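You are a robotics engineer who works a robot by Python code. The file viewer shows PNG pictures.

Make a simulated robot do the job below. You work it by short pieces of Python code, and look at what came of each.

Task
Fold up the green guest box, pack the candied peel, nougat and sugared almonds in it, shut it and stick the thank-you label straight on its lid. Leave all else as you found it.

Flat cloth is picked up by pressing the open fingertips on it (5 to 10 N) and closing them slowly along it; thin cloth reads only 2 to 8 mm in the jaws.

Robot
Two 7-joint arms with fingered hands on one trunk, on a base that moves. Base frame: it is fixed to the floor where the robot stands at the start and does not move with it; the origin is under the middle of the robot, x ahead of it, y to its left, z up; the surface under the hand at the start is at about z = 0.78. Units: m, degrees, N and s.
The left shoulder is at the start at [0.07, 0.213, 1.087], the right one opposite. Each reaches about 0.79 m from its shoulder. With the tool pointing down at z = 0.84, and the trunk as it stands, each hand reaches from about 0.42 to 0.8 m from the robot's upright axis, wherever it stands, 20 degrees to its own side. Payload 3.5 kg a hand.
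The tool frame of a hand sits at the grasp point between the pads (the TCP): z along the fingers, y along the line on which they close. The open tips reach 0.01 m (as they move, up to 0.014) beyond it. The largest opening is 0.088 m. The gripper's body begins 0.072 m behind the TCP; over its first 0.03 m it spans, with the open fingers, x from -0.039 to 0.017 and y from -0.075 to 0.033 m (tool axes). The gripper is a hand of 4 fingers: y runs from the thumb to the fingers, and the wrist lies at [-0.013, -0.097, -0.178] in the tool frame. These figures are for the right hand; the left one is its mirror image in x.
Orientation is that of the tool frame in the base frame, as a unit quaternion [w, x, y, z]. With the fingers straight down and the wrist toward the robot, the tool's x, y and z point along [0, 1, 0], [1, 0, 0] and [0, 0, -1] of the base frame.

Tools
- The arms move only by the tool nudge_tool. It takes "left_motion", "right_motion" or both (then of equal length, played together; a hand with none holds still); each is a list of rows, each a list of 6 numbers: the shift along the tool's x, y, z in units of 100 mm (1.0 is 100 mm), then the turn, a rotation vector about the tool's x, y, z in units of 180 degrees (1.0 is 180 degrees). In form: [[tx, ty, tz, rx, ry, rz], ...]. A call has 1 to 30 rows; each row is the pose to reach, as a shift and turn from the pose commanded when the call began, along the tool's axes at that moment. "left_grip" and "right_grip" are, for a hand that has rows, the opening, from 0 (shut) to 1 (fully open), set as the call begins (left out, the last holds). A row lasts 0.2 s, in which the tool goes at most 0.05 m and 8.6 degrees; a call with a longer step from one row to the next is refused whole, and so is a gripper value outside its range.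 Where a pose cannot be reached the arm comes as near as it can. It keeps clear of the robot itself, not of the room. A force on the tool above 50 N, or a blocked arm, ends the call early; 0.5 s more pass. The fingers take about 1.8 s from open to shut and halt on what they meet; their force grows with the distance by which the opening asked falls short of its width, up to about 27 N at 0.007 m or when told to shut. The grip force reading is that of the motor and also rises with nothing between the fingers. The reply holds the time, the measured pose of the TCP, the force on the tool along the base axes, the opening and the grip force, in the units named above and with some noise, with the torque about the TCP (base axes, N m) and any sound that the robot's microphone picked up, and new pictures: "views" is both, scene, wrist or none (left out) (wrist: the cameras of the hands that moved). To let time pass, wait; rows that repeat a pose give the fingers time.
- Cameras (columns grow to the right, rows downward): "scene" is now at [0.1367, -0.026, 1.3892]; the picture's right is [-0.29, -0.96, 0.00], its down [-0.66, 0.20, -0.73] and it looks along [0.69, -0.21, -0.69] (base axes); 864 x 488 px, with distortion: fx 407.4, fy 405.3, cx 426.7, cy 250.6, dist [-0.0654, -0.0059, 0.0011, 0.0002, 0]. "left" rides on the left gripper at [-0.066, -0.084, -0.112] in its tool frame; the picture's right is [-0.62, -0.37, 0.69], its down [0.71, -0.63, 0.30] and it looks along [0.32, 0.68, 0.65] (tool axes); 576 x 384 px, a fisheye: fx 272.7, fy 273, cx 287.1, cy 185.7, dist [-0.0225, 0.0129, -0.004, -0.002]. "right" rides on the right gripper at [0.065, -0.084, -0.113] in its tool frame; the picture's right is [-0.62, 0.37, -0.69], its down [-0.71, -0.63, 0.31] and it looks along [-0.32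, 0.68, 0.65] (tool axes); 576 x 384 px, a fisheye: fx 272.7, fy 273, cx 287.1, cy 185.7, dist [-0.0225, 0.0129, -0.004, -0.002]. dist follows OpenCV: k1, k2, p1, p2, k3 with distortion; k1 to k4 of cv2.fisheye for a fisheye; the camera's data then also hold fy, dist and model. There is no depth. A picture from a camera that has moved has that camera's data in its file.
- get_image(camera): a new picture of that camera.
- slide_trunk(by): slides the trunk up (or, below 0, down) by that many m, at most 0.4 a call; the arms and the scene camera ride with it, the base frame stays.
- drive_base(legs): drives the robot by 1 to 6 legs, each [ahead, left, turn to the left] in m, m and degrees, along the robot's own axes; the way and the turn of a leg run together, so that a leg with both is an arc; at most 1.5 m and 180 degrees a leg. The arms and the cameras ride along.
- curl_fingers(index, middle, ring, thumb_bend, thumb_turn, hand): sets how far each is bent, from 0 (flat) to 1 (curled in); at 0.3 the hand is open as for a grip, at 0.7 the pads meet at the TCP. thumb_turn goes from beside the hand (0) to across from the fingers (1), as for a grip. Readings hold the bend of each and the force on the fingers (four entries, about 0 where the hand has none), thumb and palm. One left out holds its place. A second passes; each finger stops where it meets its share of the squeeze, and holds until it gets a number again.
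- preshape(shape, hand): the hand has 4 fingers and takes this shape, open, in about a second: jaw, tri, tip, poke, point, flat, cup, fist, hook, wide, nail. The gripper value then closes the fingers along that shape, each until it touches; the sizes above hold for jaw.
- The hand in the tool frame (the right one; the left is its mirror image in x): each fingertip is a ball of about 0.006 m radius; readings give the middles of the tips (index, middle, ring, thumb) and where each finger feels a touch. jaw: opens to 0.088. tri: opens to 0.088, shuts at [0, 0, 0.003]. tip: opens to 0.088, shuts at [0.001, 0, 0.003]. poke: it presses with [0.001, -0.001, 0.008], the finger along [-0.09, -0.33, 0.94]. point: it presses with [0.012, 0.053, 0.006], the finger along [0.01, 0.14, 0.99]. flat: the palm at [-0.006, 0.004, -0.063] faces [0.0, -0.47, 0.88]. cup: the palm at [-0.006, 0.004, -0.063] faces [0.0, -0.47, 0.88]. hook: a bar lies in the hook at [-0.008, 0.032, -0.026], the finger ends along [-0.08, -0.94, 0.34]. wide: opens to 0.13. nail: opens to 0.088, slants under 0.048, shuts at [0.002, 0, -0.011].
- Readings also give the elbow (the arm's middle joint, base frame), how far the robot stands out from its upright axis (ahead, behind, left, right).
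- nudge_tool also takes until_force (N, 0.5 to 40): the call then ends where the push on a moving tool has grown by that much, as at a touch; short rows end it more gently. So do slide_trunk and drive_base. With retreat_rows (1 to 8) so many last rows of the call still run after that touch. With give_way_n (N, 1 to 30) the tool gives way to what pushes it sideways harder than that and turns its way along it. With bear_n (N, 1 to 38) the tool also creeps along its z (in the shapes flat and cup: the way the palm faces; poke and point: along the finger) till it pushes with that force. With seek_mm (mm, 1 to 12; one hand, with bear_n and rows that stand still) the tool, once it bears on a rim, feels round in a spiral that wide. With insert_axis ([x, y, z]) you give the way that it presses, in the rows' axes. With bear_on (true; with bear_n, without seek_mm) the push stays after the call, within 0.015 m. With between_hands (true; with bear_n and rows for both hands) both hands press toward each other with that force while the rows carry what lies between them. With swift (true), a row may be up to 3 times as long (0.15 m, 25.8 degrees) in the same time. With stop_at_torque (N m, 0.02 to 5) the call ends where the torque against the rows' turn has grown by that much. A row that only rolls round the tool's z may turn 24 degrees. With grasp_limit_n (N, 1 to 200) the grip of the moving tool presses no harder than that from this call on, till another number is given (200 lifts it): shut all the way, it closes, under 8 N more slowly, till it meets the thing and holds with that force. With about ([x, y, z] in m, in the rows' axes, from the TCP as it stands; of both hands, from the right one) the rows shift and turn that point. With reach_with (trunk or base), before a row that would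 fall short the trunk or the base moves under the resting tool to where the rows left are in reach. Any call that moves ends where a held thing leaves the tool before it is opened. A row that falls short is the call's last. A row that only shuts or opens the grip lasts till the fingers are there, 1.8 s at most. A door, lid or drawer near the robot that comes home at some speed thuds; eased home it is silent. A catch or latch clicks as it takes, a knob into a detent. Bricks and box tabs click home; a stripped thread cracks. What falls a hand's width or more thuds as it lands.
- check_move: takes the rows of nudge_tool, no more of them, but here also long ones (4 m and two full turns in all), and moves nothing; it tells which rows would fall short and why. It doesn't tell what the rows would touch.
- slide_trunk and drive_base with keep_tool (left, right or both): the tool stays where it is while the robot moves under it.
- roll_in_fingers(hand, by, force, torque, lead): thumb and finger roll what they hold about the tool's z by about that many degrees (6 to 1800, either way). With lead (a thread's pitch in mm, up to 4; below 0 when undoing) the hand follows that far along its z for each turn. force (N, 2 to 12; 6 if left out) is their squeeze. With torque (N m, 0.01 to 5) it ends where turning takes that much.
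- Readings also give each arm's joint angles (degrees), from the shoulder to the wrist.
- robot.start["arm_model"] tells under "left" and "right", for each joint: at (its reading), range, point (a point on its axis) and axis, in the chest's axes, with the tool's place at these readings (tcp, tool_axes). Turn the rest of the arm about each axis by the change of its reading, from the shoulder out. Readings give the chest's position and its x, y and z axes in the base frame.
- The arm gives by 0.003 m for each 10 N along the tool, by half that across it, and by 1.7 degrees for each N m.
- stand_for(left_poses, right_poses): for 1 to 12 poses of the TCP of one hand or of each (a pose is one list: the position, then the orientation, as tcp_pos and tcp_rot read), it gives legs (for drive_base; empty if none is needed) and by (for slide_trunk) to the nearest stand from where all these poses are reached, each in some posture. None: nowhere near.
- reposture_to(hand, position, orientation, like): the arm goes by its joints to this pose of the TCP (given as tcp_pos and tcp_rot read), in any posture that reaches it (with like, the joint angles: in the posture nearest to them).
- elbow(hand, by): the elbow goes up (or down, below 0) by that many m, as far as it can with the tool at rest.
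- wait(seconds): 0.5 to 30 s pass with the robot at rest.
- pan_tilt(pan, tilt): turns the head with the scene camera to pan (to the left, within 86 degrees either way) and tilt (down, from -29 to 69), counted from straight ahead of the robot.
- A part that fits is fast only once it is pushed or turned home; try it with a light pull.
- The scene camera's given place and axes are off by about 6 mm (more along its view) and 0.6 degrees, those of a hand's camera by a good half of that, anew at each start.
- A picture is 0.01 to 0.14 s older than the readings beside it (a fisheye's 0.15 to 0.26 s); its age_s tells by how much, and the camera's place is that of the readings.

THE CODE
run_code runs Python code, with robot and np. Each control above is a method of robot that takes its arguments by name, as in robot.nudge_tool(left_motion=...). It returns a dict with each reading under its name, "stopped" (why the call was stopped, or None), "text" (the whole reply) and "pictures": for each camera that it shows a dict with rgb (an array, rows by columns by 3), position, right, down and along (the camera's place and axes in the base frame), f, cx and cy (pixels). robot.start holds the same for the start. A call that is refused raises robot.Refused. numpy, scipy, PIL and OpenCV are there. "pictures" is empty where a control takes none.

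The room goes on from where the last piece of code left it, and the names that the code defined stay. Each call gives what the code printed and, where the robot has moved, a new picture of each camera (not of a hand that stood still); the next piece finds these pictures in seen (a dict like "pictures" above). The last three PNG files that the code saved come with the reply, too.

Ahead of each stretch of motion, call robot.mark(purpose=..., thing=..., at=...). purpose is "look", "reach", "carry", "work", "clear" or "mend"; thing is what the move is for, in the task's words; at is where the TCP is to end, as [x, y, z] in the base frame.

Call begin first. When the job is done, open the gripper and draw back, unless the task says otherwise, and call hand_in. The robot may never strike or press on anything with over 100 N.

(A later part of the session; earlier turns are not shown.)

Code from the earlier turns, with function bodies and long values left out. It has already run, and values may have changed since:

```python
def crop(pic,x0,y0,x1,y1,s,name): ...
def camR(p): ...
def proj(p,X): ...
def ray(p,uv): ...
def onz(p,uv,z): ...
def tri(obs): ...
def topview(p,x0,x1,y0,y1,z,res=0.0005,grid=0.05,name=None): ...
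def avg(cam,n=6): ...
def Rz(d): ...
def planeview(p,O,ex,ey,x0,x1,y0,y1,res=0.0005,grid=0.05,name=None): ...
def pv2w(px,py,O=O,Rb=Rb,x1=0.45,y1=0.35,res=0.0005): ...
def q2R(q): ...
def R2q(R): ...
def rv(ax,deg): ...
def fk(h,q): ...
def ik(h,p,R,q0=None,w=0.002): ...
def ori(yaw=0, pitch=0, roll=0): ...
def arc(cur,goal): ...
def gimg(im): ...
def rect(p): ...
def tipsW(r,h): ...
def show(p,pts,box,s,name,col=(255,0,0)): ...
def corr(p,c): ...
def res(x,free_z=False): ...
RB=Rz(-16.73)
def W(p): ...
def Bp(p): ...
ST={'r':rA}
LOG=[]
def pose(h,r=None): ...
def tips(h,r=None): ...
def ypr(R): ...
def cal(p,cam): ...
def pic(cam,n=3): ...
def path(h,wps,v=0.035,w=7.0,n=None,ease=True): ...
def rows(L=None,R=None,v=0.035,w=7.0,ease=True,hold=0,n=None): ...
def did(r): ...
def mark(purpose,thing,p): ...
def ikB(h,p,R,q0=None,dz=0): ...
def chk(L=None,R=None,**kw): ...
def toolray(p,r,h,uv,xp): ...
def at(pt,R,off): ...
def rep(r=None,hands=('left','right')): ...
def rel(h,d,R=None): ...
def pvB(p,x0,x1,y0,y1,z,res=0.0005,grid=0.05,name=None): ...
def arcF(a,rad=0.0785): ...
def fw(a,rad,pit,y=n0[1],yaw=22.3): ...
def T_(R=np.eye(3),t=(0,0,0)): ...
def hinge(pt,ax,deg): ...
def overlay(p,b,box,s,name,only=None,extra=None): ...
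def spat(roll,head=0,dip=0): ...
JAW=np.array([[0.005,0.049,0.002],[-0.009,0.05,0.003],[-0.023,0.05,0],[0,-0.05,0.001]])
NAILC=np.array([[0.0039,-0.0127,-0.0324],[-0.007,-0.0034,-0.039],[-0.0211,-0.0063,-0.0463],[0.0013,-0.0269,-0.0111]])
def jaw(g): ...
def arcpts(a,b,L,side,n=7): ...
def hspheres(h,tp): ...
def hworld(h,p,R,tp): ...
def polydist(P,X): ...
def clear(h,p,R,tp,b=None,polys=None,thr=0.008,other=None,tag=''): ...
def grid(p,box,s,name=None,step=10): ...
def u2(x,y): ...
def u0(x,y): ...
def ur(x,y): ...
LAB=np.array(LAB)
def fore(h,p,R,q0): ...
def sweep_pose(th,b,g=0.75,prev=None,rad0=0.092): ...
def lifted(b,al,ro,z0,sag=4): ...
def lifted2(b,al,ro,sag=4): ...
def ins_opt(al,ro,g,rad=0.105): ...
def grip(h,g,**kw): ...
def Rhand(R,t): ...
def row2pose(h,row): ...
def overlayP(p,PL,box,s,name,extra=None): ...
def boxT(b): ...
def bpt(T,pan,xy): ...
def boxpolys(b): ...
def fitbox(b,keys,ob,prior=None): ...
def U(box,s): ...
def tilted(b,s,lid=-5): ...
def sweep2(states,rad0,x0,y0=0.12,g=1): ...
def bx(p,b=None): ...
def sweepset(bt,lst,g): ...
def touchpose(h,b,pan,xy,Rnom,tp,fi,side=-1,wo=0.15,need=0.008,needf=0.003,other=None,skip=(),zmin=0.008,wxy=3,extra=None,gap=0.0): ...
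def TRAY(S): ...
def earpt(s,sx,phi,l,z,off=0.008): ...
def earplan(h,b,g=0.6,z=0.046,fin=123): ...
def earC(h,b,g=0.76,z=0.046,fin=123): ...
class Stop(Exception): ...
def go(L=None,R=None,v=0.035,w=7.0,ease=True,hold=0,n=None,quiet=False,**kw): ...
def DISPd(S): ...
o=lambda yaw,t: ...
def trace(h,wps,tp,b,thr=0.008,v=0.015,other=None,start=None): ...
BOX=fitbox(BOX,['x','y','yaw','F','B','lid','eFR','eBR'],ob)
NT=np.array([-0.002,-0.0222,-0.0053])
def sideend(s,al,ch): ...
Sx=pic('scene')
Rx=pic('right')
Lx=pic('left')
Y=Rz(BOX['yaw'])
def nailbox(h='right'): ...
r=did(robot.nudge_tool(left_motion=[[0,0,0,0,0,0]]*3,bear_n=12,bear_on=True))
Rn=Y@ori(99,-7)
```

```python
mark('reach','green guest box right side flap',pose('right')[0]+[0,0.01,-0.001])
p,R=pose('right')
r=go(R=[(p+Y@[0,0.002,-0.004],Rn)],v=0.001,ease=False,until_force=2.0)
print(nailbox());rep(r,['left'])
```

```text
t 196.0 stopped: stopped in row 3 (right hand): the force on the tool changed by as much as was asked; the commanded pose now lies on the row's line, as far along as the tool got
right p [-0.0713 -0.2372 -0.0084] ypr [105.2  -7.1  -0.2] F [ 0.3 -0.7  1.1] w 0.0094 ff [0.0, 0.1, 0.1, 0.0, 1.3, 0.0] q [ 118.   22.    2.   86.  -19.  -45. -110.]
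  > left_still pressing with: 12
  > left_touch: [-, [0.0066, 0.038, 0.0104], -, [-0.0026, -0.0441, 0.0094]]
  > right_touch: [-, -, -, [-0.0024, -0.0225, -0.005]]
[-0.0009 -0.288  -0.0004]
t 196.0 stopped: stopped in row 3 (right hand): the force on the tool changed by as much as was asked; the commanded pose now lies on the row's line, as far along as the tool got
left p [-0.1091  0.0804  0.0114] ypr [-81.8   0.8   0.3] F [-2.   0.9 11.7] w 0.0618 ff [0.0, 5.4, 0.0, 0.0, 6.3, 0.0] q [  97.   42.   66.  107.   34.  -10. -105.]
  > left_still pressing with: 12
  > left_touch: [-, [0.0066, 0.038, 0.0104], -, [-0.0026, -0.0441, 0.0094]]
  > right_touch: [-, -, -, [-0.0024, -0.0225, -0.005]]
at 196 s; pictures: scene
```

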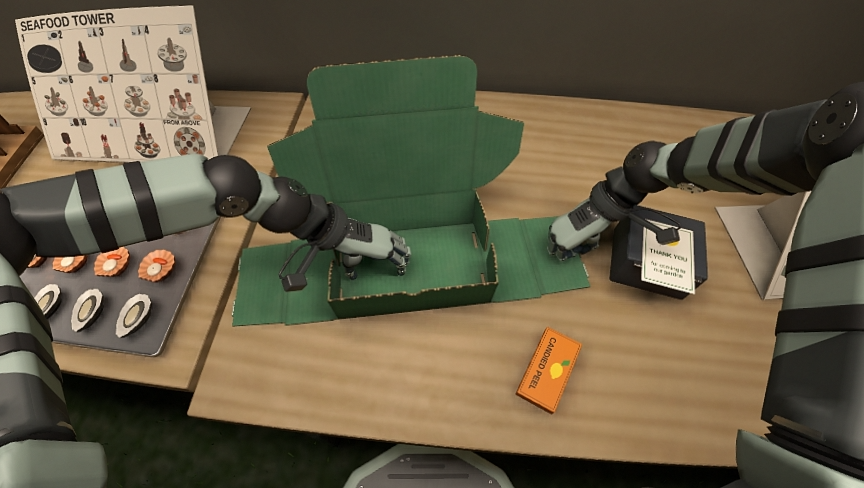

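```python
mark('work','green guest box right side flap (nail under its end)',pose('right')[0]+[0,0.014,0])
p,R=pose('right')
r=go(R=[(p+Y@[0,0.002,-0.0005],Rn),(p+Y@[0,0.017,-0.0005],Rn)],v=0.0015,ease=False,until_force=6.0)
print(nailbox());rep(r,['left'])
Rx=pic('right');overlayP(Rx,boxpolys(BOX),(150,150,400,384),4,'r.png')
```

```text
t 198.3 stopped: stopped in row 9 (right hand): the force on the tool changed by as much as was asked; the commanded pose now lies on the row's line, as far along as the tool got
right p [-0.0714 -0.2308 -0.0063] ypr [105.6  -7.2  -0.1] F [-0.  -2.3  2.3] w 0.0105 ff [0.0, 0.1, 0.0, 0.0, 3.5, 0.1] q [ 118.   21.    2.   86.  -19.  -45. -110.]
  > left_still pressing with: 12
  > left_touch: [-, [0.0077, 0.0385, 0.0102], -, [-0.0027, -0.042, 0.0088]]
  > right_touch: [-, -, -, [0.0, -0.0241, -0.0064]]
[-0.0001 -0.2816  0.0018]
t 198.3 stopped: stopped in row 9 (right hand): the force on the tool changed by as much as was asked; the commanded pose now lies on the row's line, as far along as the tool got
left p [-0.1089  0.0799  0.0118] ypr [-81.8   0.8   0.3] F [-1.3  0.4 13.3] w 0.0631 ff [0.0, 4.1, 0.0, 0.0, 8.3, 0.0] q [  97.   42.   66.  107.   34.  -10. -105.]
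  > left_still pressing with: 12
  > left_touch: [-, [0.0077, 0.0385, 0.0102], -, [-0.0027, -0.042, 0.0088]]
  > right_touch: [-, -, -, [0.0, -0.0241, -0.0064]]
at 198 s; pictures: scene, right, r.png
```

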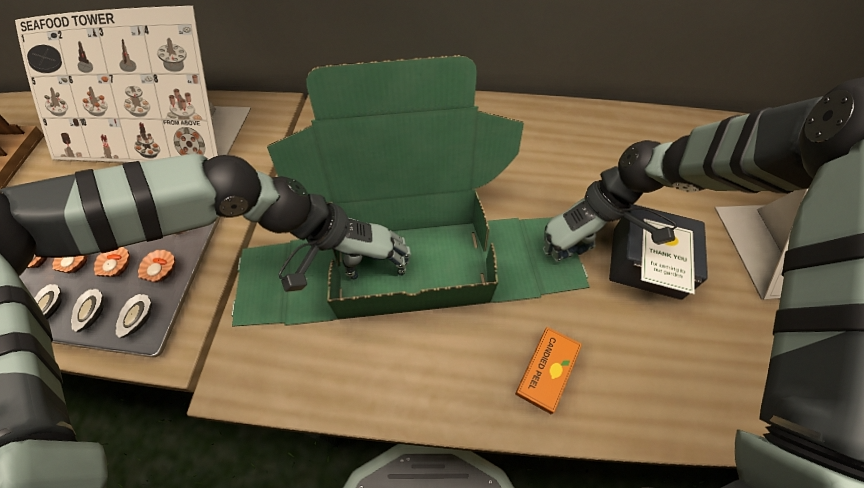

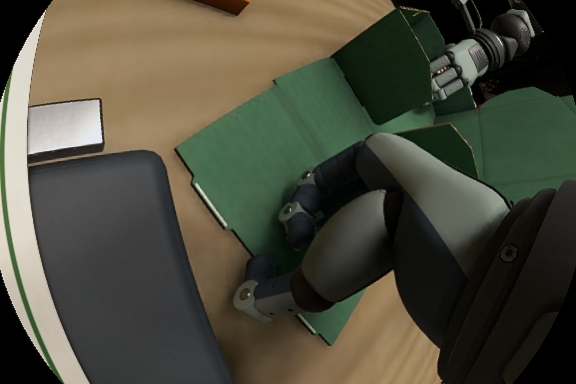

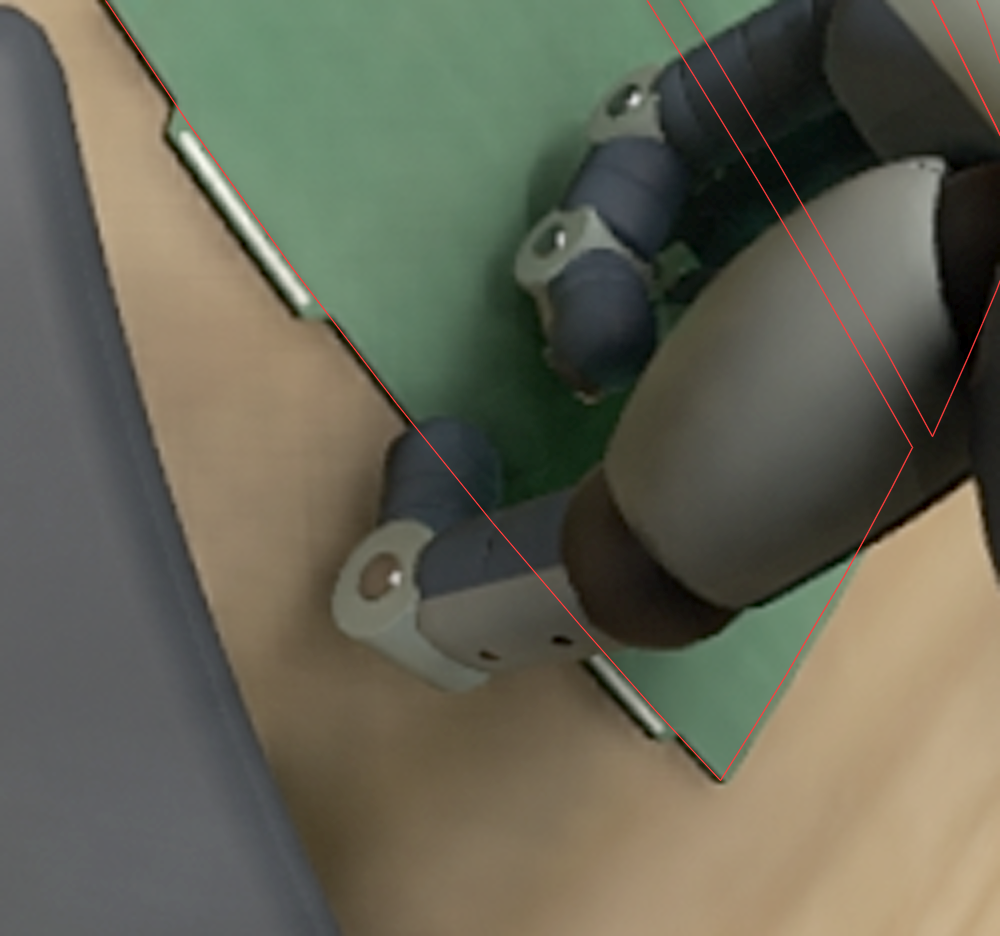

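```python
print(list(LOG[-1].keys()))
for i,l in enumerate(LOG):
    p,R=pose('right',l)
    tl=[x for x in l['text'].split('\n') if x.startswith('right_touch')]
    ft=[x for x in l['text'].split('\n') if x.startswith('right_fingertips')]
    if p[2]<0.02: print(i,l['time_s'],p.round(4),ypr(R).round(1),(np.array(l['right_ft_force'])@RB).round(1),l['right_grip_width'],l['right_finger forces'],tl,str(l['stopped'])[:30], np.round((tips('right',l)[3]-p)@R,4))
```

```text
['stopped', 'text', 'time_s', 'left_tcp_pos', 'left_tcp_rot', 'left_ft_force', 'left_still pressing with', 'left_ft_torque', 'left_grip_width', 'left_gripper_force', 'left_shape', 'left_bend', 'left_finger forces', 'left_fingertips', 'left_touch', 'left_joint angles', 'left_elbow', 'right_tcp_pos', 'right_tcp_rot', 'right_ft_force', 'right_ft_torque', 'right_grip_width', 'right_gripper_force', 'right_shape', 'right_bend', 'right_finger forces', 'right_fingertips', 'right_touch', 'right_joint angles', 'right_elbow', "right joints allow a turn about the tool's z of", 'trunk travel left (down, up)', 'robot x, y, heading', 'stands out', 'chest position', 'chest axes', 'head pan, tilt', 'stopped in row 9 (right hand)']
2 11.3 [-0.1439 -0.0691  0.0072] [22.3  8.2  0. ] [-0.5 -0.2 -0.6] 0.0396 [0.0, 0.0, 0.0, 0.0, 0.0, 0.0] [] None [ 0.0009 -0.0273 -0.0104]
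3 13.3 [-0.1442 -0.0687  0.0076] [22.3  8.3  0.1] [ 0.6  0.6 -0.3] 0.0396 [0.0, 0.1, 0.0, 0.1, 0.0, 0.0] [] None [ 0.0009 -0.0273 -0.0104]
4 15.2 [-0.1439 -0.0697 -0.0021] [22.3  8.3 -0.1] [-0.4 -0.1  1.6] 0.0396 [0.1, 0.1, 0.1, 0.0, 1.1, 0.0] ['right_touch: [-, -, -, [-0.0013, -0.0274, -0.0046]]'] stopped in row 7 (right hand): [ 0.0007 -0.0265 -0.0117]
5 16.9 [-0.1443 -0.0699 -0.0016] [21.9  8.3 -0. ] [-0.3 -0.4  0.3] 0.0398 [0.1, 0.0, 0.1, 0.0, 0.6, 0.0] ['right_touch: [-, -, -, [-0.0018, -0.0281, -0.0051]]'] None [ 0.001  -0.0266 -0.0123]
6 18.7 [-0.1356 -0.071  -0.0016] [21.9  8.1 -0. ] [-1.8  1.2  1.5] 0.0401 [0.1, 0.1, 0.0, 0.0, 2.8, 0.0] ['right_touch: [-, -, -, [-0.0018, -0.0253, -0.0048]]'] stopped in row 7 (right hand): [ 0.0013 -0.0269 -0.0111]
7 21.2 [-0.1328 -0.0694  0.0111] [22.   8.1 -0.1] [-0.3  0.5  0.8] 0.0397 [0.0, 0.0, 0.1, 0.1, 0.0, 0.0] [] None [ 0.0013 -0.0269 -0.0111]
8 22.5 [-0.1328 -0.0694  0.0111] [21.8  8.2 -0.1] [-0.  -0.2 -0.6] 0.0105 [0.1, 0.0, 0.0, 0.0, 0.1, 0.0] [] None [ 0.0013 -0.0269 -0.0111]
9 23.6 [-0.1442 -0.0734 -0.0005] [22.2 -7.1 -0.1] [-0.4  0.3 -0.4] 0.0099 [0.0, 0.0, 0.0, 0.1, 0.0, 0.0] [] None [ 0.0013 -0.0269 -0.0111]
10 25.5 [-0.1441 -0.0723 -0.0068] [22.2 -7.1 -0.1] [-0.3 -0.3  1.7] 0.0098 [0.0, 0.1, 0.1, 0.0, 1.7, 0.0] ['right_touch: [-, -, -, [-0.0021, -0.0218, -0.0055]]'] stopped in row 5 (right hand): [ 0.0013 -0.0269 -0.0111]
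11 31.1 [-0.1342 -0.072  -0.0082] [22.3 -7.3  0. ] [-2.7 -1.1  1.4] 0.0104 [0.0, 0.1, 0.1, 0.0, 6.6, 0.1] ['right_touch: [-, -, -, [-0.0012, -0.0242, -0.0066]]'] stopped in row 11 (right hand) [ 0.0014 -0.0277 -0.0107]
12 36.4 [-0.1324 -0.0729  0.0075] [22.3 -7.1  0. ] [-2.2 -0.7 -2. ] 0.0115 [0.0, 0.1, 0.0, 0.0, 4.8, 0.0] ['right_touch: [-, -, -, [-0.0005, -0.0257, -0.0037]]'] None [ 0.0019 -0.0287 -0.011 ]
29 109.7 [-0.103  -0.097   0.0124] [86.4  1.7 -4.8] [ 2.5 -3.7 13.3] 0.0821 [0.0, 13.1, 0.0, 0.0, 0.0, 0.1] ['right_touch: [-, [-0.0057, 0.054, 0.0098], -, -]'] None [ 0.0002 -0.0506  0.001 ]
30 111.1 [-0.1035 -0.0938  0.0111] [86.9  2.2 -5. ] [ 0.6 -2.4 16.5] 0.0824 [0.3, 14.3, 0.1, 0.0, 2.3, 0.1] ['right_touch: [-, [-0.005, 0.0532, 0.0084], -, [0.0016, -0.0508, 0.006]]'] None [-0.0005 -0.0511  0.0022]
31 114.4 [-0.1065 -0.0921  0.0096] [ 87.8   1.3 -10. ] [ 0.1 -1.5 21.2] 0.0772 [0.1, 11.4, 0.1, 0.0, 10.5, 0.0] ['right_touch: [-, [-0.0057, 0.0529, 0.0083], -, [0.0018, -0.0557, 0.005]]'] None [-0.0008 -0.051  -0.0009]
32 121.1 [-0.1081 -0.091   0.01  ] [87.4  1.6 -9.9] [-0.7  0.7 22.3] 0.0772 [7.0, 6.5, 0.0, 0.0, 8.7, 0.0] ['right_touch: [[0.0084, 0.0489, 0.0085], [-0.0061, 0.0516, 0.0102], -, [0.0034, -0.056, 0.0058]]'] None [-0.     -0.0502  0.0001]
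33 126.0 [-0.1078 -0.0918  0.01  ] [87.3  1.3 -9.7] [-1.6 -1.1 22.3] 0.0772 [12.8, 0.1, 0.0, 0.0, 9.7, 0.1] ['right_touch: [[0.0083, 0.0503, 0.0074], -, -, [0.0028, -0.055, 0.0057]]'] None [-0.     -0.0502  0.0001]
34 136.1 [-0.1077 -0.0918  0.01  ] [87.3  1.3 -9.8] [-0.4 -0.3 22.5] 0.0771 [12.5, 0.0, 0.1, 0.0, 10.1, 0.0] ['right_touch: [[0.0083, 0.0499, 0.007], -, -, [0.0031, -0.055, 0.0063]]'] None [-0.     -0.0502  0.0001]
35 139.6 [-0.1077 -0.0918  0.01  ] [87.3  1.3 -9.7] [-1.7 -1.2 23.9] 0.0769 [13.2, 0.0, 0.1, 0.1, 9.1, 0.0] ['right_touch: [[0.0077, 0.0492, 0.0067], -, -, [0.0035, -0.055, 0.0053]]'] None [-0.     -0.0502  0.0001]
36 146.6 [-0.1075 -0.0917  0.0101] [87.3  1.3 -9.8] [-1.6 -0.6 22.5] 0.0769 [13.1, 0.1, 0.0, 0.1, 9.3, 0.0] ['right_touch: [[0.0079, 0.0499, 0.0071], -, -, [0.0036, -0.0547, 0.0062]]'] None [-0.     -0.0502  0.0001]
37 152.4 [-0.1058 -0.0916  0.012 ] [87.3  1.6 -9.6] [-1.4  2.3  4. ] 0.0757 [2.6, 0.0, 0.1, 0.0, 1.8, 0.0] ['right_touch: [[0.0078, 0.0429, 0.01], -, -, [0.0076, -0.0516, 0.0067]]'] stopped in row 5 (left hand):  [ 0.0033 -0.0472  0.0008]
38 160.9 [-0.1055 -0.0931  0.0109] [87.2  1.  -9.7] [ 0.1 -0.4  3.6] 0.0773 [0.0, 0.0, 0.1, 0.0, 3.7, 0.0] ['right_touch: [-, -, -, [0.0029, -0.0525, 0.0072]]'] None [-0.0003 -0.0476  0.0015]
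39 162.6 [-0.1056 -0.0933  0.0109] [87.2  1.  -9.7] [ 1.2 -1.7  2.9] 0.0755 [0.1, 0.0, 0.0, 0.1, 2.9, 0.0] ['right_touch: [-, -, -, [0.0046, -0.0531, 0.0072]]'] None [-0.0003 -0.0476  0.0015]
47 190.3 [-0.0699 -0.2406  0.0076] [105.2  -7.   -0.1] [-0.6 -0.6  0.3] 0.0399 [0.0, 0.0, 0.0, 0.0, 0.0, 0.1] [] None [ 0.0015 -0.0268 -0.0109]
48 191.6 [-0.0698 -0.2402  0.0078] [105.2  -7.1  -0.1] [ 0.4 -0.6  0.5] 0.0099 [0.0, 0.1, 0.0, 0.1, 0.0, 0.0] [] None [ 0.0015 -0.0268 -0.0109]
49 193.7 [-0.0707 -0.2369 -0.0065] [105.2  -7.1  -0.1] [-0.2  0.2  0. ] 0.0093 [0.1, 0.0, 0.0, 0.1, 0.1, 0.0] [] stopped in row 7 (right hand): [ 0.0015 -0.0268 -0.0109]
50 194.8 [-0.0697 -0.2385 -0.0076] [105.2  -7.   -0.2] [-0.5  0.4 -0.3] 0.0093 [0.0, 0.1, 0.1, 0.0, 0.0, 0.0] [] None [ 0.0015 -0.0268 -0.0109]
51 196.0 [-0.0713 -0.2372 -0.0084] [105.2  -7.1  -0.2] [ 0.3 -0.7  1.1] 0.0094 [0.0, 0.1, 0.1, 0.0, 1.3, 0.0] ['right_touch: [-, -, -, [-0.0024, -0.0225, -0.005]]'] stopped in row 3 (right hand): [ 0.0012 -0.0264 -0.0125]
52 198.3 [-0.0714 -0.2308 -0.0063] [105.6  -7.2  -0.1] [-0.  -2.3  2.3] 0.0105 [0.0, 0.1, 0.0, 0.0, 3.5, 0.1] ['right_touch: [-, -, -, [0.0, -0.0241, -0.0064]]'] stopped in row 9 (right hand): [ 0.0006 -0.0283 -0.0112]
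at 198 s; pictures: none, as the robot has not moved
```

```python
p,R=pose('right');p=np.array([p[0],p[1],-0.0075]);P0R=p.copy()
mark('work','green guest box right side flap (lift)',p+[0,0.003,0.02])
r=go(R=[(p+Y@[0,0.0012,0.0],Rn),(p+Y@[0,0.0016,0.006],Rn),(p+Y@[0,0.0028,0.022],Rn)],v=0.004,ease=False)
print(nailbox());rep(r,['left'])
Rx=pic('right');overlayP(Rx,boxpolys(BOX),(100,50,450,384),3,'r.png')
```

```text
t 200.0 stopped: None
right p [-0.0716 -0.2292  0.0123] ypr [105.6  -6.4   0.3] F [ 0.7 -4.2 -0.2] w 0.011 ff [0.0, 0.1, 0.1, 0.0, 3.9, 0.0] q [ 121.   21.    2.   87.  -19.  -47. -108.]
  > left_still pressing with: 12
  > left_touch: [-, [0.0065, 0.0375, 0.0092], -, [-0.0034, -0.0419, 0.0087]]
  > right_touch: [-, -, -, [-0.001, -0.0229, -0.0042]]
[-0.0002 -0.2801  0.02  ]
t 200.0 stopped: None
left p [-0.1072  0.0807  0.0118] ypr [-81.8   0.7   0.4] F [-0.3  2.2 11.5] w 0.062 ff [0.0, 5.9, 0.0, 0.0, 5.8, 0.0] q [  97.   42.   66.  107.   34.  -10. -105.]
  > left_still pressing with: 12
  > left_touch: [-, [0.0065, 0.0375, 0.0092], -, [-0.0034, -0.0419, 0.0087]]
  > right_touch: [-, -, -, [-0.001, -0.0229, -0.0042]]
at 200 s; pictures: scene, right, r.png
```

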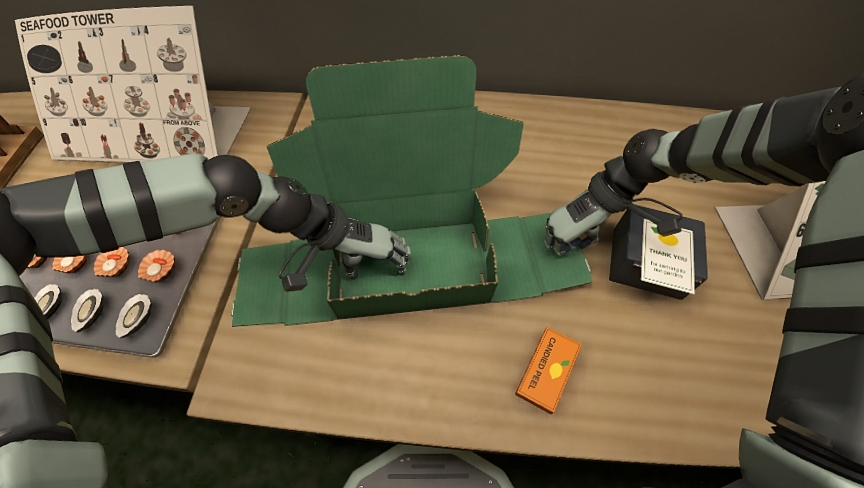

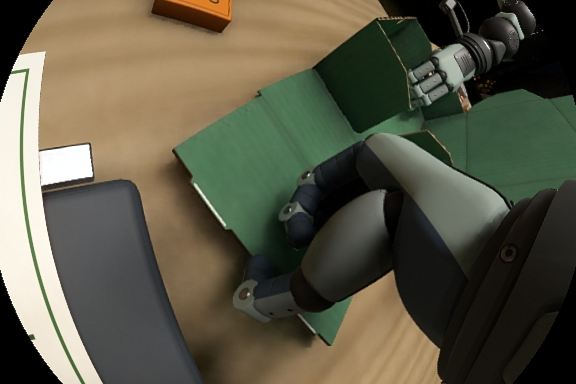

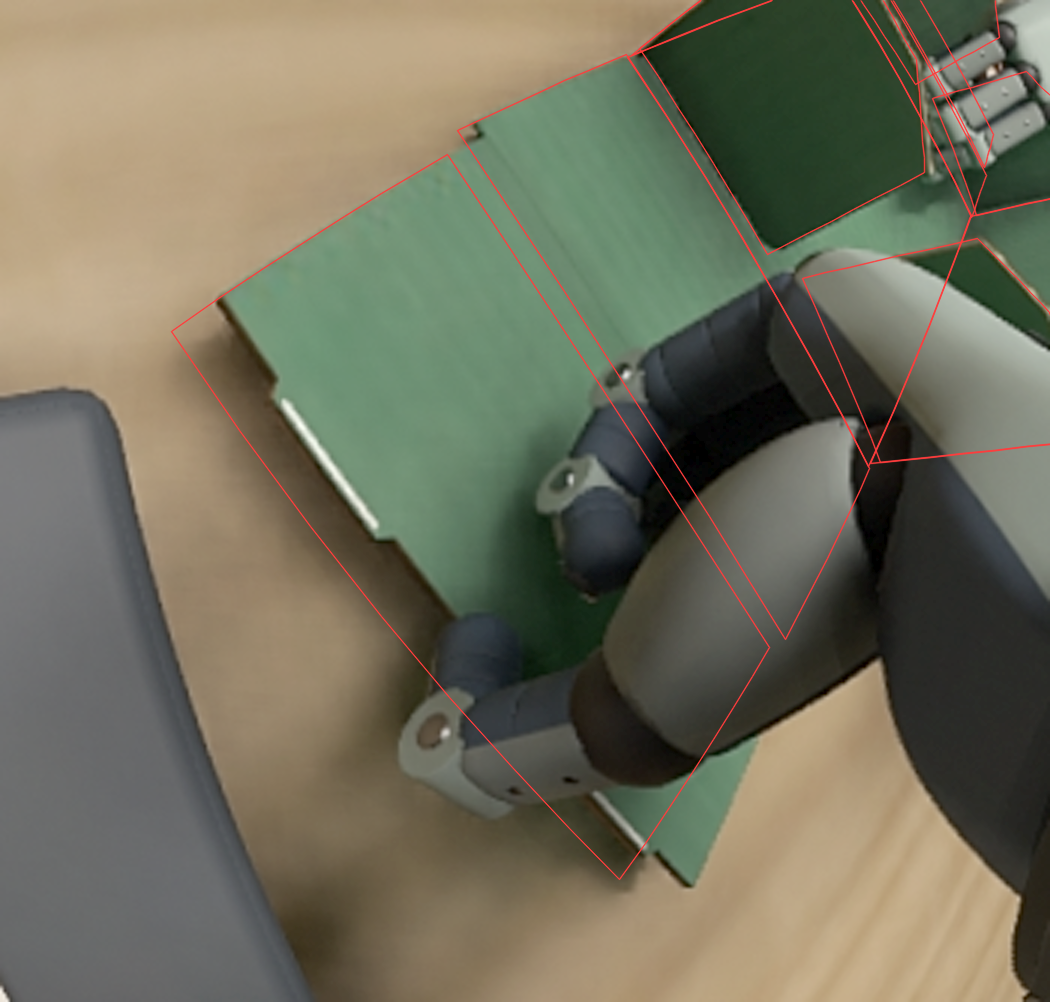

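```python
def flappt(s,beta,rho,off=0.0015,wall=90):
    # point on the outer face of the inner flap (box coords); rho from the inner crease
    a=np.radians(wall);b2=a+np.radians(beta/2);b=a+np.radians(beta)
    y=0.12+0.079*np.cos(a)+0.007*np.cos(b2)+rho*np.cos(b)+off*np.sin(b)
    z=0.002+0.079*np.sin(a)+0.007*np.sin(b2)+rho*np.sin(b)-off*np.cos(b)
    return np.array([0,s*y,z])
def chainstate(pt):
    # box angles if the flap's end sits on the nail or wall at its stop
    y=abs(pt[1])-0.12;z=pt[2]-0.002;c=np.hypot(y,z);al=np.degrees(np.arctan2(z,y));k=2*np.degrees(np.arccos(min(1,c/0.162)));k=min(k,42)
    w=al-k/2
    if w>90: w=90;k=np.degrees(np.arctan2(-y,z-0.083))
    return w,k
S1=[(sideend(-1,a,c),pt) for a,c,pt in [(15,0.1592,-7),(25,0.1567,-7),(35,0.154,-6),(45,0.152,-3),(60,0.1505,3),(75,0.148,9),(90,0.143,10),(102,0.139,7)]]
S1+=[(flappt(-1,b,rho),pt) for b,rho,pt in [(45,0.057,2),(65,0.057,-4),(85,0.057,-10),(105,0.057,-16),(125,0.057,-22)]]
WP=[at(bx(q),Y@ori(99,pt),NT) for q,pt in S1]
LT=np.array([[0.005,0.037,0.003],[-0.009,0.037,0.003],[-0.023,0.037,0.001],[0,-0.04,0.002]])
for (q,pt),(p,R) in zip(S1,WP):
    w,k=chainstate(q);b=dict(BOX,sR=w,bR=k/2,iR=k/2)
    S_=hworld('right',p,R,NAILC)[0]
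    clear('right',p,R,NAILC,b,thr=0.01,other=('left',*pose('left'),LT),tag='%s w%.0f k%.0f disp %.3f'%(q.round(3),w,k,DISPd(S_).min()))
chk(R=WP,v=0.02,w=6)
```

```text
[ 0.    -0.274  0.043] w4 k21 disp 0.038 right thbT-iR 0
[ 0.    -0.262  0.068] w10 k29 disp 0.054 right thbT-iR 0
[ 0.    -0.246  0.09 ] w17 k36 disp 0.075 right thbT-iR -0
[ 0.    -0.227  0.109] w25 k40 disp 0.098 right thbT-iR -0
[ 0.    -0.195  0.132] w39 k42 disp 0.132 right thbT-iR -1
[ 0.    -0.158  0.145] w54 k42 disp 0.165 right thbT-iR -3
[ 0.    -0.12   0.145] w69 k42 disp 0.180 right thbT-iR -4
[ 0.    -0.091  0.138] w81 k42 disp 0.198 right thbT-iR -6, idxT-iR 8
[ 0.    -0.078  0.129] w87 k42 disp 0.211 right thbT-iR -8, idxT-iR 3
[ 0.    -0.065  0.112] w90 k63 disp 0.223 right thbT-iR -0, idxT-iR 6
[ 0.    -0.059  0.093] w90 k83 disp 0.230 right thbT-iR -1, idxT-iR 9, mid-other palm 18
[ 0.    -0.059  0.072] w90 k102 disp 0.232 right thbT-iR -3, mid-other mid 4
[ 0.    -0.066  0.053] w90 k121 disp 0.229 right thbT-iR -6, mid-other mid -5
every row is in reach
at 200 s; pictures: scene
```

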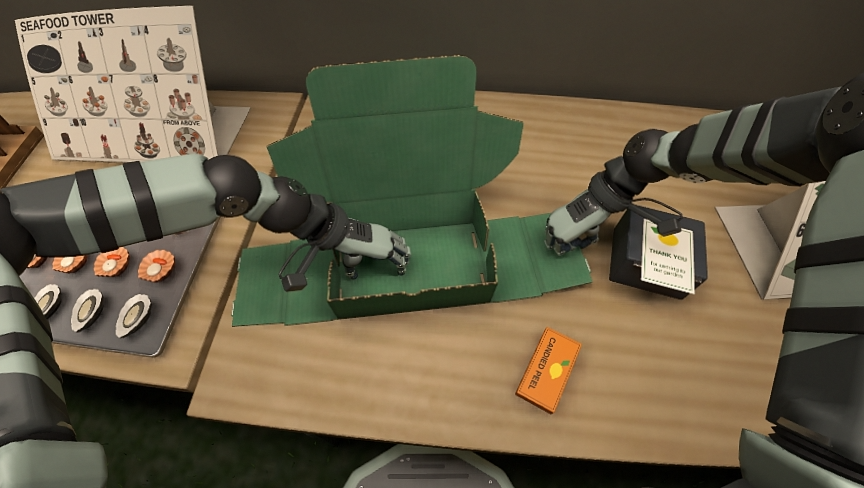

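```python
S1=[(sideend(-1,a,c),pt) for a,c,pt in [(15,0.1592,-7),(25,0.1567,-7),(35,0.154,-6),(45,0.152,-3),(60,0.1505,3),(75,0.148,10),(90,0.145,14),(102,0.143,14)]]
S1+=[(flappt(-1,b,rho),pt) for b,rho,pt in [(50,0.063,10),(70,0.062,5),(90,0.06,0),(105,0.058,-4),(118,0.057,-7)]]
WP=[at(bx(q),Y@ori(99,pt),NT) for q,pt in S1]
for (q,pt),(p,R) in zip(S1,WP):
    w,k=chainstate(q);b=dict(BOX,sR=w,bR=k/2,iR=k/2)
    S_=hworld('right',p,R,NAILC)[0]
    clear('right',p,R,NAILC,b,thr=0.012,other=('left',*pose('left'),LT),tag='%s w%.0f k%.0f disp %.3f'%(q.round(3),w,k,DISPd(S_).min()))
chk(R=WP,v=0.02,w=6)
```

```text
[ 0.    -0.274  0.043] w4 k21 disp 0.038 right thbT-iR 0
[ 0.    -0.262  0.068] w10 k29 disp 0.054 right thbT-iR 0
[ 0.    -0.246  0.09 ] w17 k36 disp 0.075 right thbT-iR -0
[ 0.    -0.227  0.109] w25 k40 disp 0.098 right thbT-iR -0
[ 0.    -0.195  0.132] w39 k42 disp 0.132 right thbT-iR -1
[ 0.    -0.158  0.145] w54 k42 disp 0.163 right thbT-iR -3
[ 0.    -0.12   0.147] w69 k42 disp 0.173 right thbT-iR -4
[ 0.    -0.09   0.142] w81 k42 disp 0.186 right thbT-iR -4
[ 0.    -0.07   0.129] w90 k49 disp 0.199 right thbT-iR 0
[ 0.    -0.058  0.109] w90 k68 disp 0.206 right thbT-iR -1
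[ 0.    -0.055  0.087] w90 k88 disp 0.207 right thbT-iR -3, mid-other palm 21
[ 0.    -0.058  0.072] w90 k102 disp 0.205 right thbT-iR -4, mid-other palm 12
[ 0.    -0.063  0.059] w90 k114 disp 0.202 right thbT-iR -6, mid-other mid 7, thb-iR 8
every row is in reach
at 200 s; pictures: scene
```

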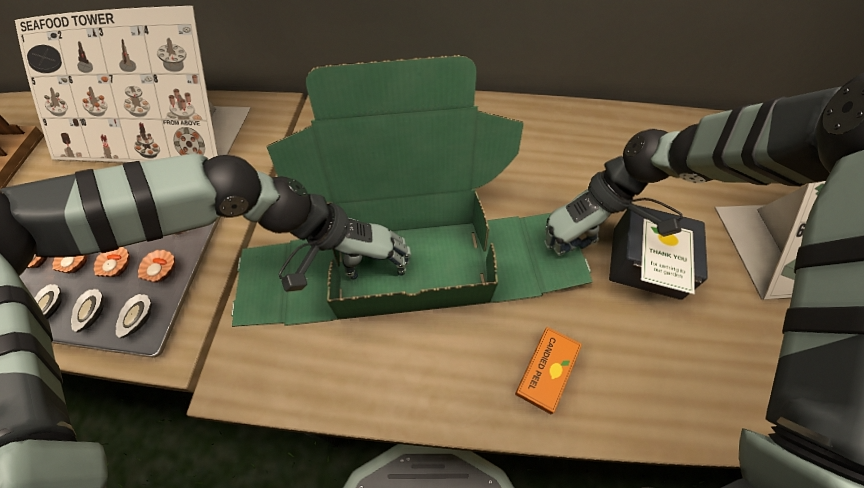

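```python
mark('work','green guest box right side wall (fold up)',WP[-1][0])
r=go(R=WP[:6],v=0.012,w=4,ease=False)
print(nailbox());rep(r,['left'])
w,k=chainstate(S1[5][0]);b=dict(BOX,sR=w,bR=k/2,iR=k/2)
Rx=pic('right');overlayP(Rx,boxpolys(b),(0,0,576,384),2,'r.png')
Sx=pic('scene');overlayP(Sx,boxpolys(b),(300,80,660,360),3,'s.png')
```

```text
t 204.3 stopped: None
right p [-0.086  -0.104   0.1428] ypr [105.5   9.5  -0.1] F [-0.8  0.2  0.3] w 0.0095 ff [0.0, 0.1, 0.0, 0.1, 0.1, 0.0] q [131.  25.  19.  94. -24. -53. -90.]
  > left_still pressing with: 12
  > left_touch: [-, [0.0067, 0.0383, 0.0102], -, [-0.0027, -0.0428, 0.0093]]
[-0.0003 -0.1553  0.1444]
t 204.3 stopped: None
left p [-0.107   0.0803  0.0118] ypr [-81.8   0.7   0.4] F [ 0.2 -1.1 11.2] w 0.0631 ff [0.1, 2.9, 0.0, 0.0, 9.4, 0.1] q [  97.   42.   66.  107.   34.  -10. -105.]
  > left_still pressing with: 12
  > left_touch: [-, [0.0067, 0.0383, 0.0102], -, [-0.0027, -0.0428, 0.0093]]
at 204 s; pictures: scene, right, r.png, s.png
```

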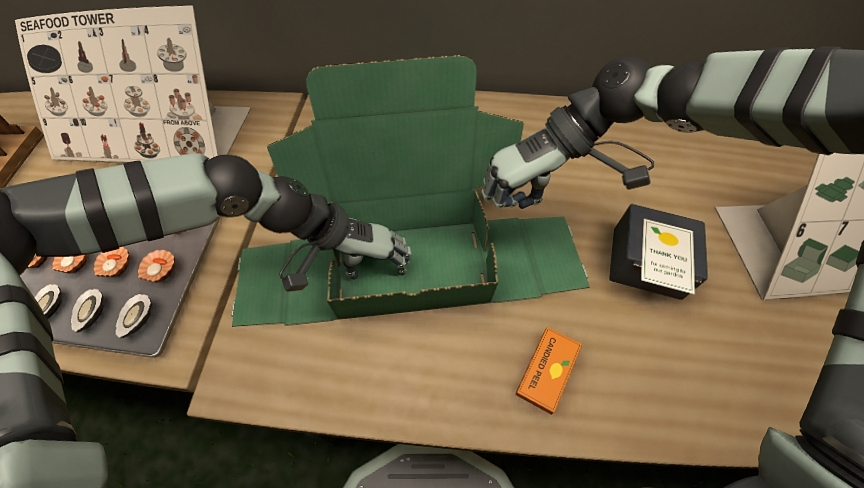

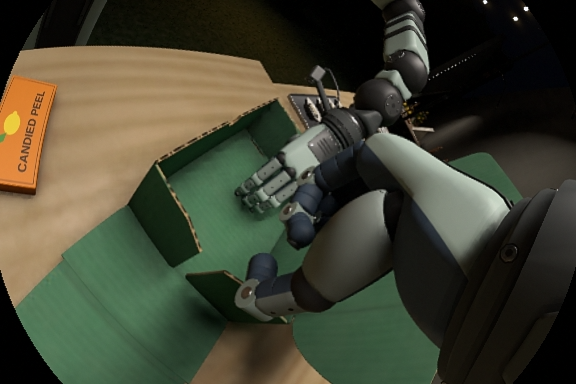

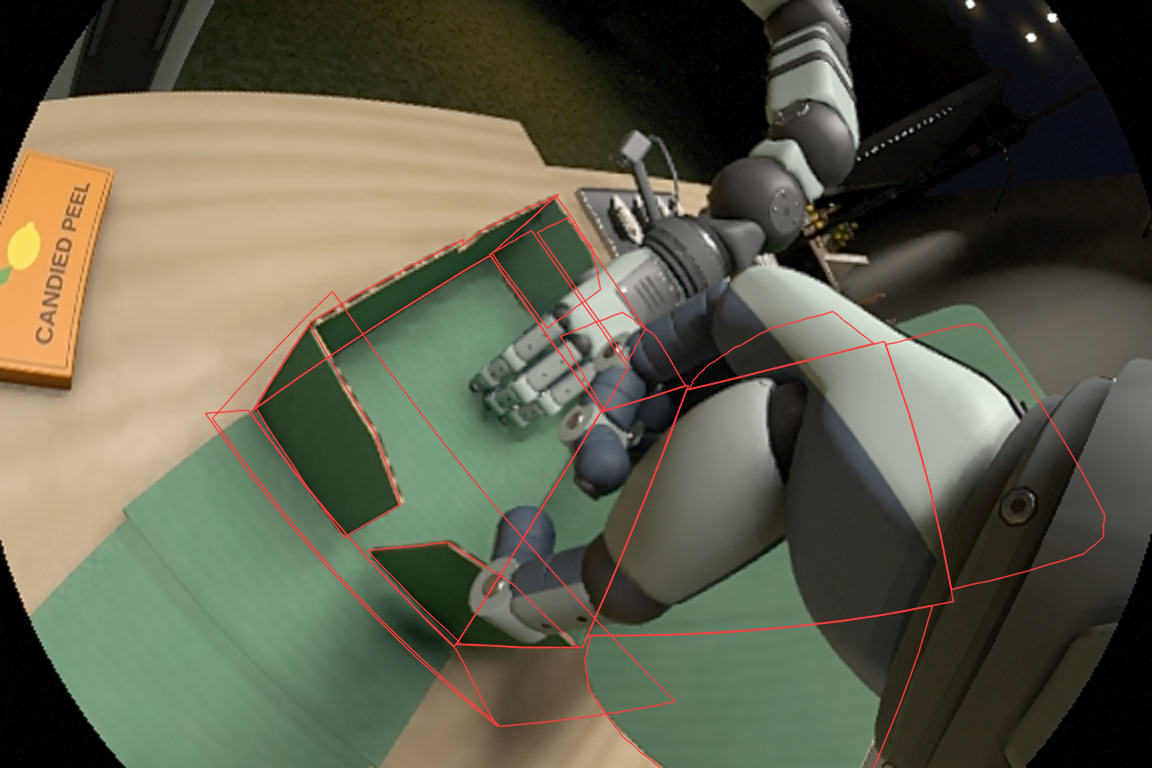

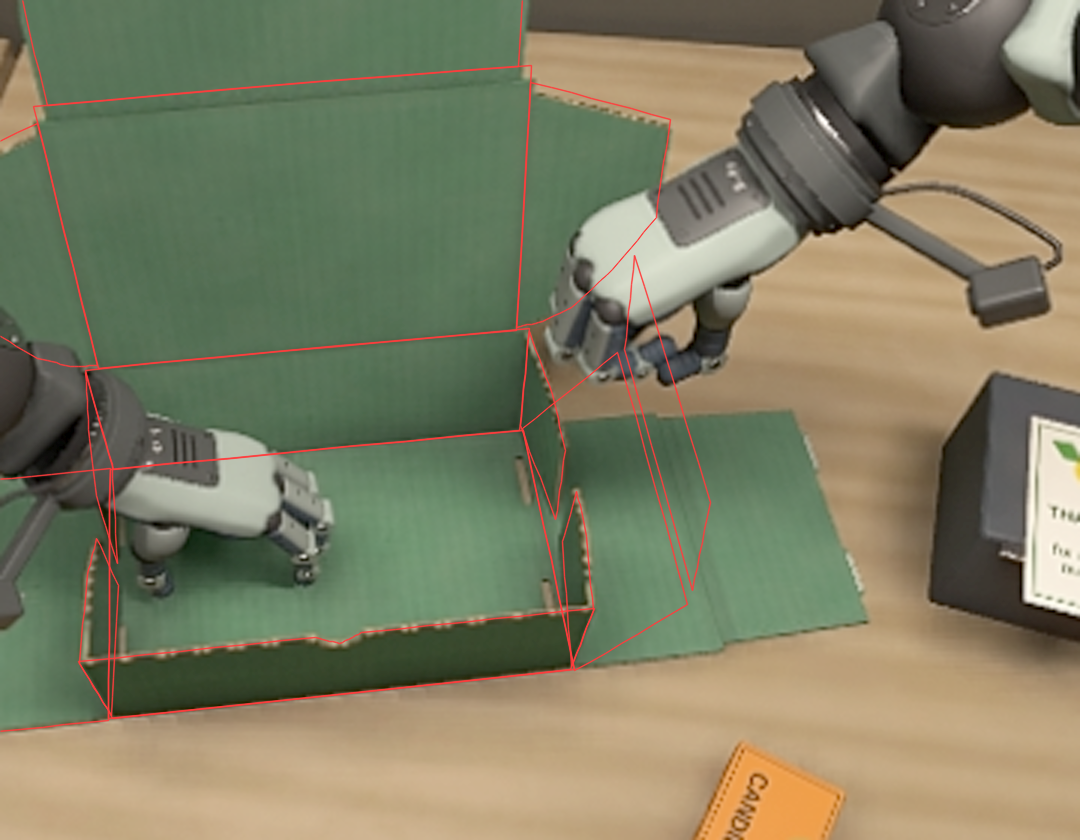

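```python
Sx=pic('scene',6);Rx=pic('right',6)
overlayP(Sx,boxpolys(BOX),(480,190,620,320),8,'s.png')
overlayP(Rx,boxpolys(BOX),(0,180,260,384),4,'r.png')
for i,l in enumerate(LOG):
    if l['left_shape']=='nail' or 'nail' in str(l['left_shape']):
        p,R=pose('left',l);tl=[x for x in l['text'].split('\n') if x.startswith('left_touch')]
        print(i,l['time_s'],p.round(4),ypr(R).round(1),(np.array(l['left_ft_force'])@RB).round(1),l['left_finger forces'],tl,str(l['stopped'])[:30])
```

```text
at 204 s; pictures: s.png, r.png
```

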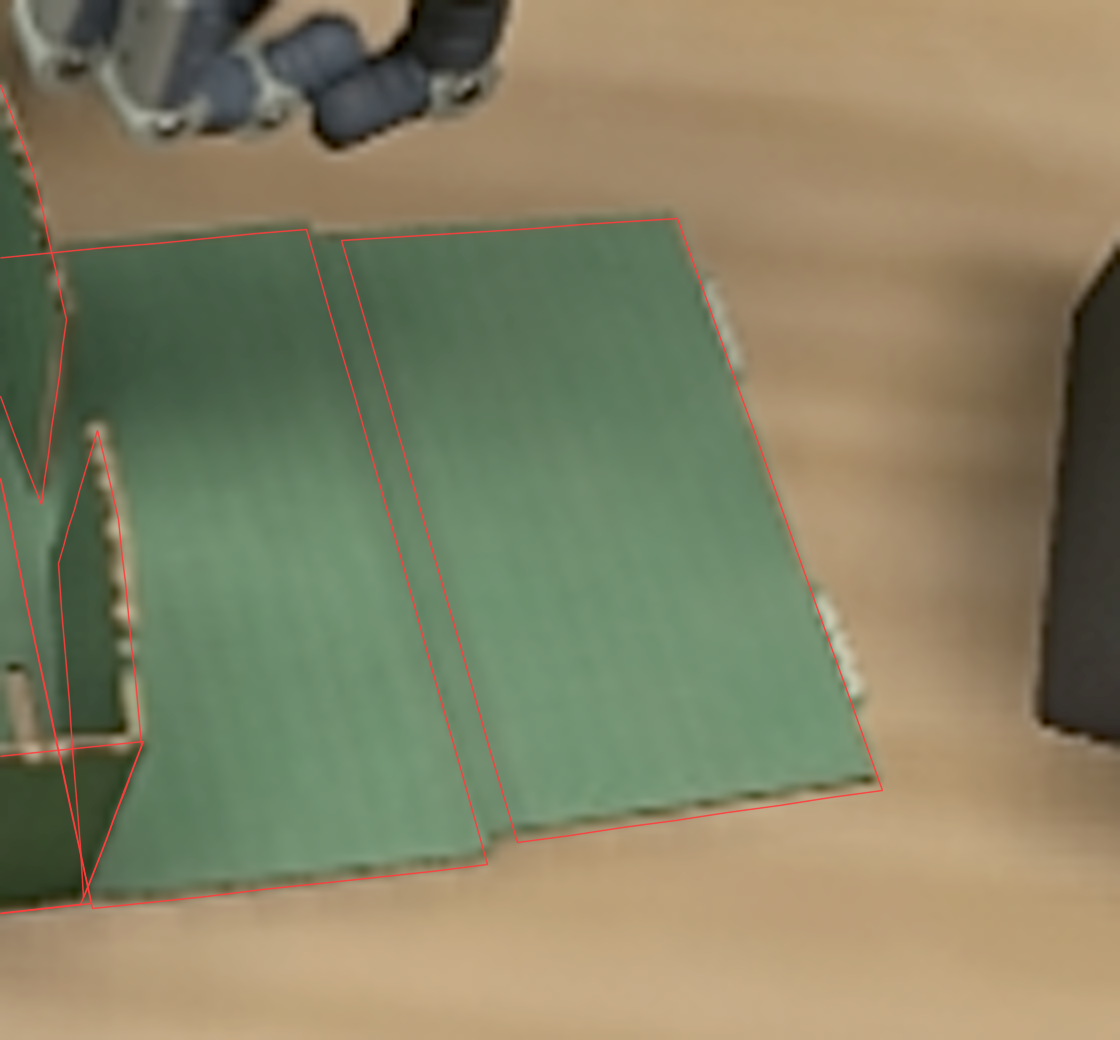

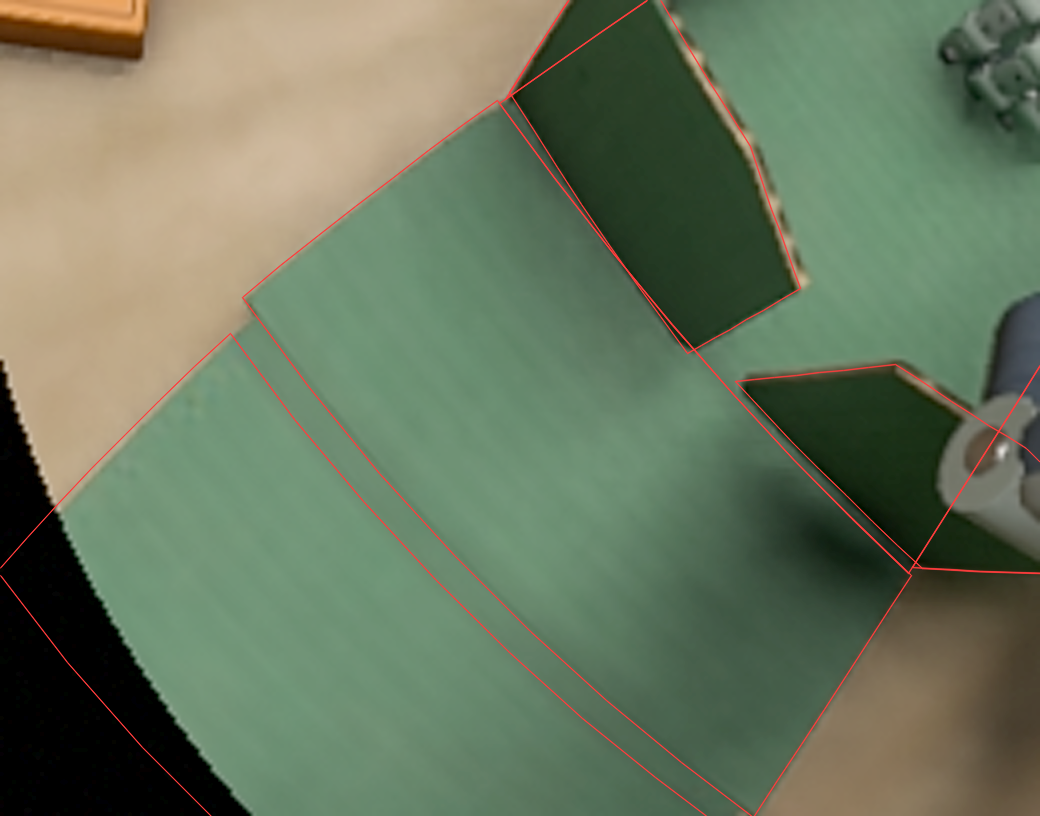

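```python
def labeld(S):
    P=np.c_[LAB[:,:2],np.full(4,0.075)];return (polydist(P,S[:,:3])-S[:,3])
Rn2=Y@ori(112,-7)
A=[at(bx([0,-0.25,0.09]),Y@ori(108,-2),NT),at(bx([0,-0.284,0.035]),Rn2,NT),at(bx([0,-0.288,0.004]),Rn2,NT)]
for p,R in A+[at(bx([0,-0.288,-0.001]),Rn2,NT),at(bx([0,-0.277,-0.001]),Rn2,NT)]:
    S_=hworld('right',p,R,NAILC)[0];clear('right',p,R,NAILC,BOX,thr=0.012,tag='disp %.3f lab %.3f'%(DISPd(S_).min(),labeld(S_).min()))
chk(R=A+[at(bx([0,-0.277,-0.001]),Rn2,NT)])
WP2=[at(bx(q),Y@ori(y,pt),NT) for (q,pt),y in zip(S1,[112,112,112,110,107,104,101,99,99,99,99,99,99])]
chk(R=A+WP2,v=0.05,w=8)
```

```text
Traceback (most recent call last):
  File "code81", line 6, in <module>
    S_=hworld('right',p,R,NAILC)[0];clear('right',p,R,NAILC,BOX,thr=0.012,tag='disp %.3f lab %.3f'%(DISPd(S_).min(),labeld(S_).min()))
                                                                                                                    ~~~~~~^^^^
  File "code81", line 2, in labeld
    P=np.c_[LAB[:,:2],np.full(4,0.075)];return (polydist(P,S[:,:3])-S[:,3])
      ~~~~~^^^^^^^^^^^^^^^^^^^^^^^^^^^^
ValueError: all the input array dimensions except for the concatenation axis must match exactly, but along dimension 0, the array at index 0 has size 8 and the array at index 1 has size 4
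at 204 s; pictures: none, as the robot has not moved
```

```python
print(LAB)
LABP=np.array([[-0.0496,-0.3383,0.075],[-0.0724,-0.4115,0.075],[-0.1806,-0.3772,0.075],[-0.1572,-0.3034,0.075]])
def labeld(S): return (polydist(LABP,S[:,:3])-S[:,3])
for p,R in A+[at(bx([0,-0.288,-0.001]),Rn2,NT),at(bx([0,-0.277,-0.001]),Rn2,NT)]:
    S_=hworld('right',p,R,NAILC)[0];clear('right',p,R,NAILC,BOX,thr=0.012,tag='disp %.3f lab %.3f'%(DISPd(S_).min(),labeld(S_).min()))
chk(R=A+[at(bx([0,-0.277,-0.001]),Rn2,NT)])
WP2=[at(bx(q),Y@ori(y,pt),NT) for (q,pt),y in zip(S1,[112,112,112,110,107,104,101,99,99,99,99,99,99])]
chk(R=A+WP2,v=0.05,w=8)
```

```text
[[-0.0496 -0.3383  0.0762]
 [-0.0724 -0.4115  0.0755]
 [-0.1806 -0.3772  0.0732]
 [-0.1572 -0.3034  0.0749]
 [-0.0186 -0.3266  0.0736]
 [-0.1192 -0.2945  0.0721]
 [-0.1547 -0.4061  0.073 ]
 [-0.1195 -0.2943  0.0028]]
disp 0.071 lab 0.090 right 
disp 0.031 lab 0.050 right 
disp 0.027 lab 0.031 right thbT-table 3, thbT-iR 6, idx-iR 12, mid-iR 12
disp 0.025 lab 0.026 right thbT-table -2, thbT-iR 4, idx-iR 7, mid-iR 7, idxT-iR 8, idx-table 9, mid-table 9, rng-iR 10, idxT-table 10
disp 0.025 lab 0.026 right thbT-iR -4, thbT-table -2, idx-iR 7, mid-iR 7, idxT-iR 8, idx-table 9, mid-table 9, rng-iR 10, idxT-table 10
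every row is in reach
every row is in reach
at 204 s; pictures: scene
```

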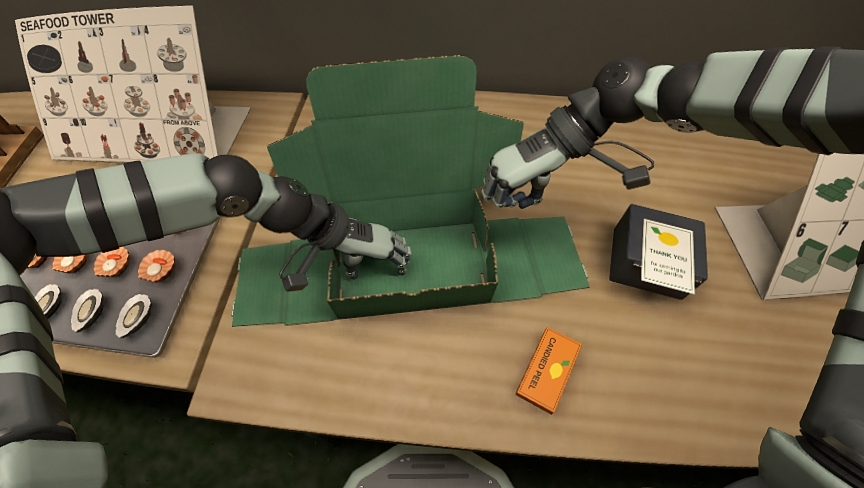

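```python
mark('mend','green guest box right side flap (nail under its end again)',A[-1][0])
r=go(R=A,v=0.03,w=6)
print(nailbox())
r=go(R=[at(bx([0,-0.2875,-0.005]),Rn2,NT)],v=0.001,ease=False,until_force=3.0)
print(nailbox())
```

```text
t 206.5 stopped: None
right p [-0.0758 -0.2376 -0.004 ] ypr [118.7  -6.3  -0. ] F [-0.6  0.3  0.9] w 0.0095 ff [0.0, 0.1, 0.1, 0.0, 0.0, 0.0] q [ 117.   17.   -2.   82.  -26.  -52. -116.]
  > left_still pressing with: 12
  > left_touch: [-, [0.0073, 0.0382, 0.0105], -, [-0.003, -0.043, 0.0093]]
[-0.0007 -0.2862  0.0037]
t 208.8 stopped: stopped in row 9 (right hand): the force on the tool changed by as much as was asked; the commanded pose now lies on the row's line, as far along as the tool got
right p [-0.0741 -0.2392 -0.0076] ypr [118.   -7.2  -0.2] F [-0.9  0.1  1.3] w 0.0092 ff [0.0, 0.0, 0.1, 0.1, 1.7, 0.0] q [ 116.   17.   -2.   82.  -26.  -51. -116.]
  > left_still pressing with: 12
  > left_touch: [-, [0.0065, 0.0386, 0.0097], -, [-0.0029, -0.0427, 0.0089]]
  > right_touch: [-, -, -, [-0.0016, -0.0209, -0.0051]]
[ 0.0006 -0.2879  0.0004]
at 209 s; pictures: scene, right
```

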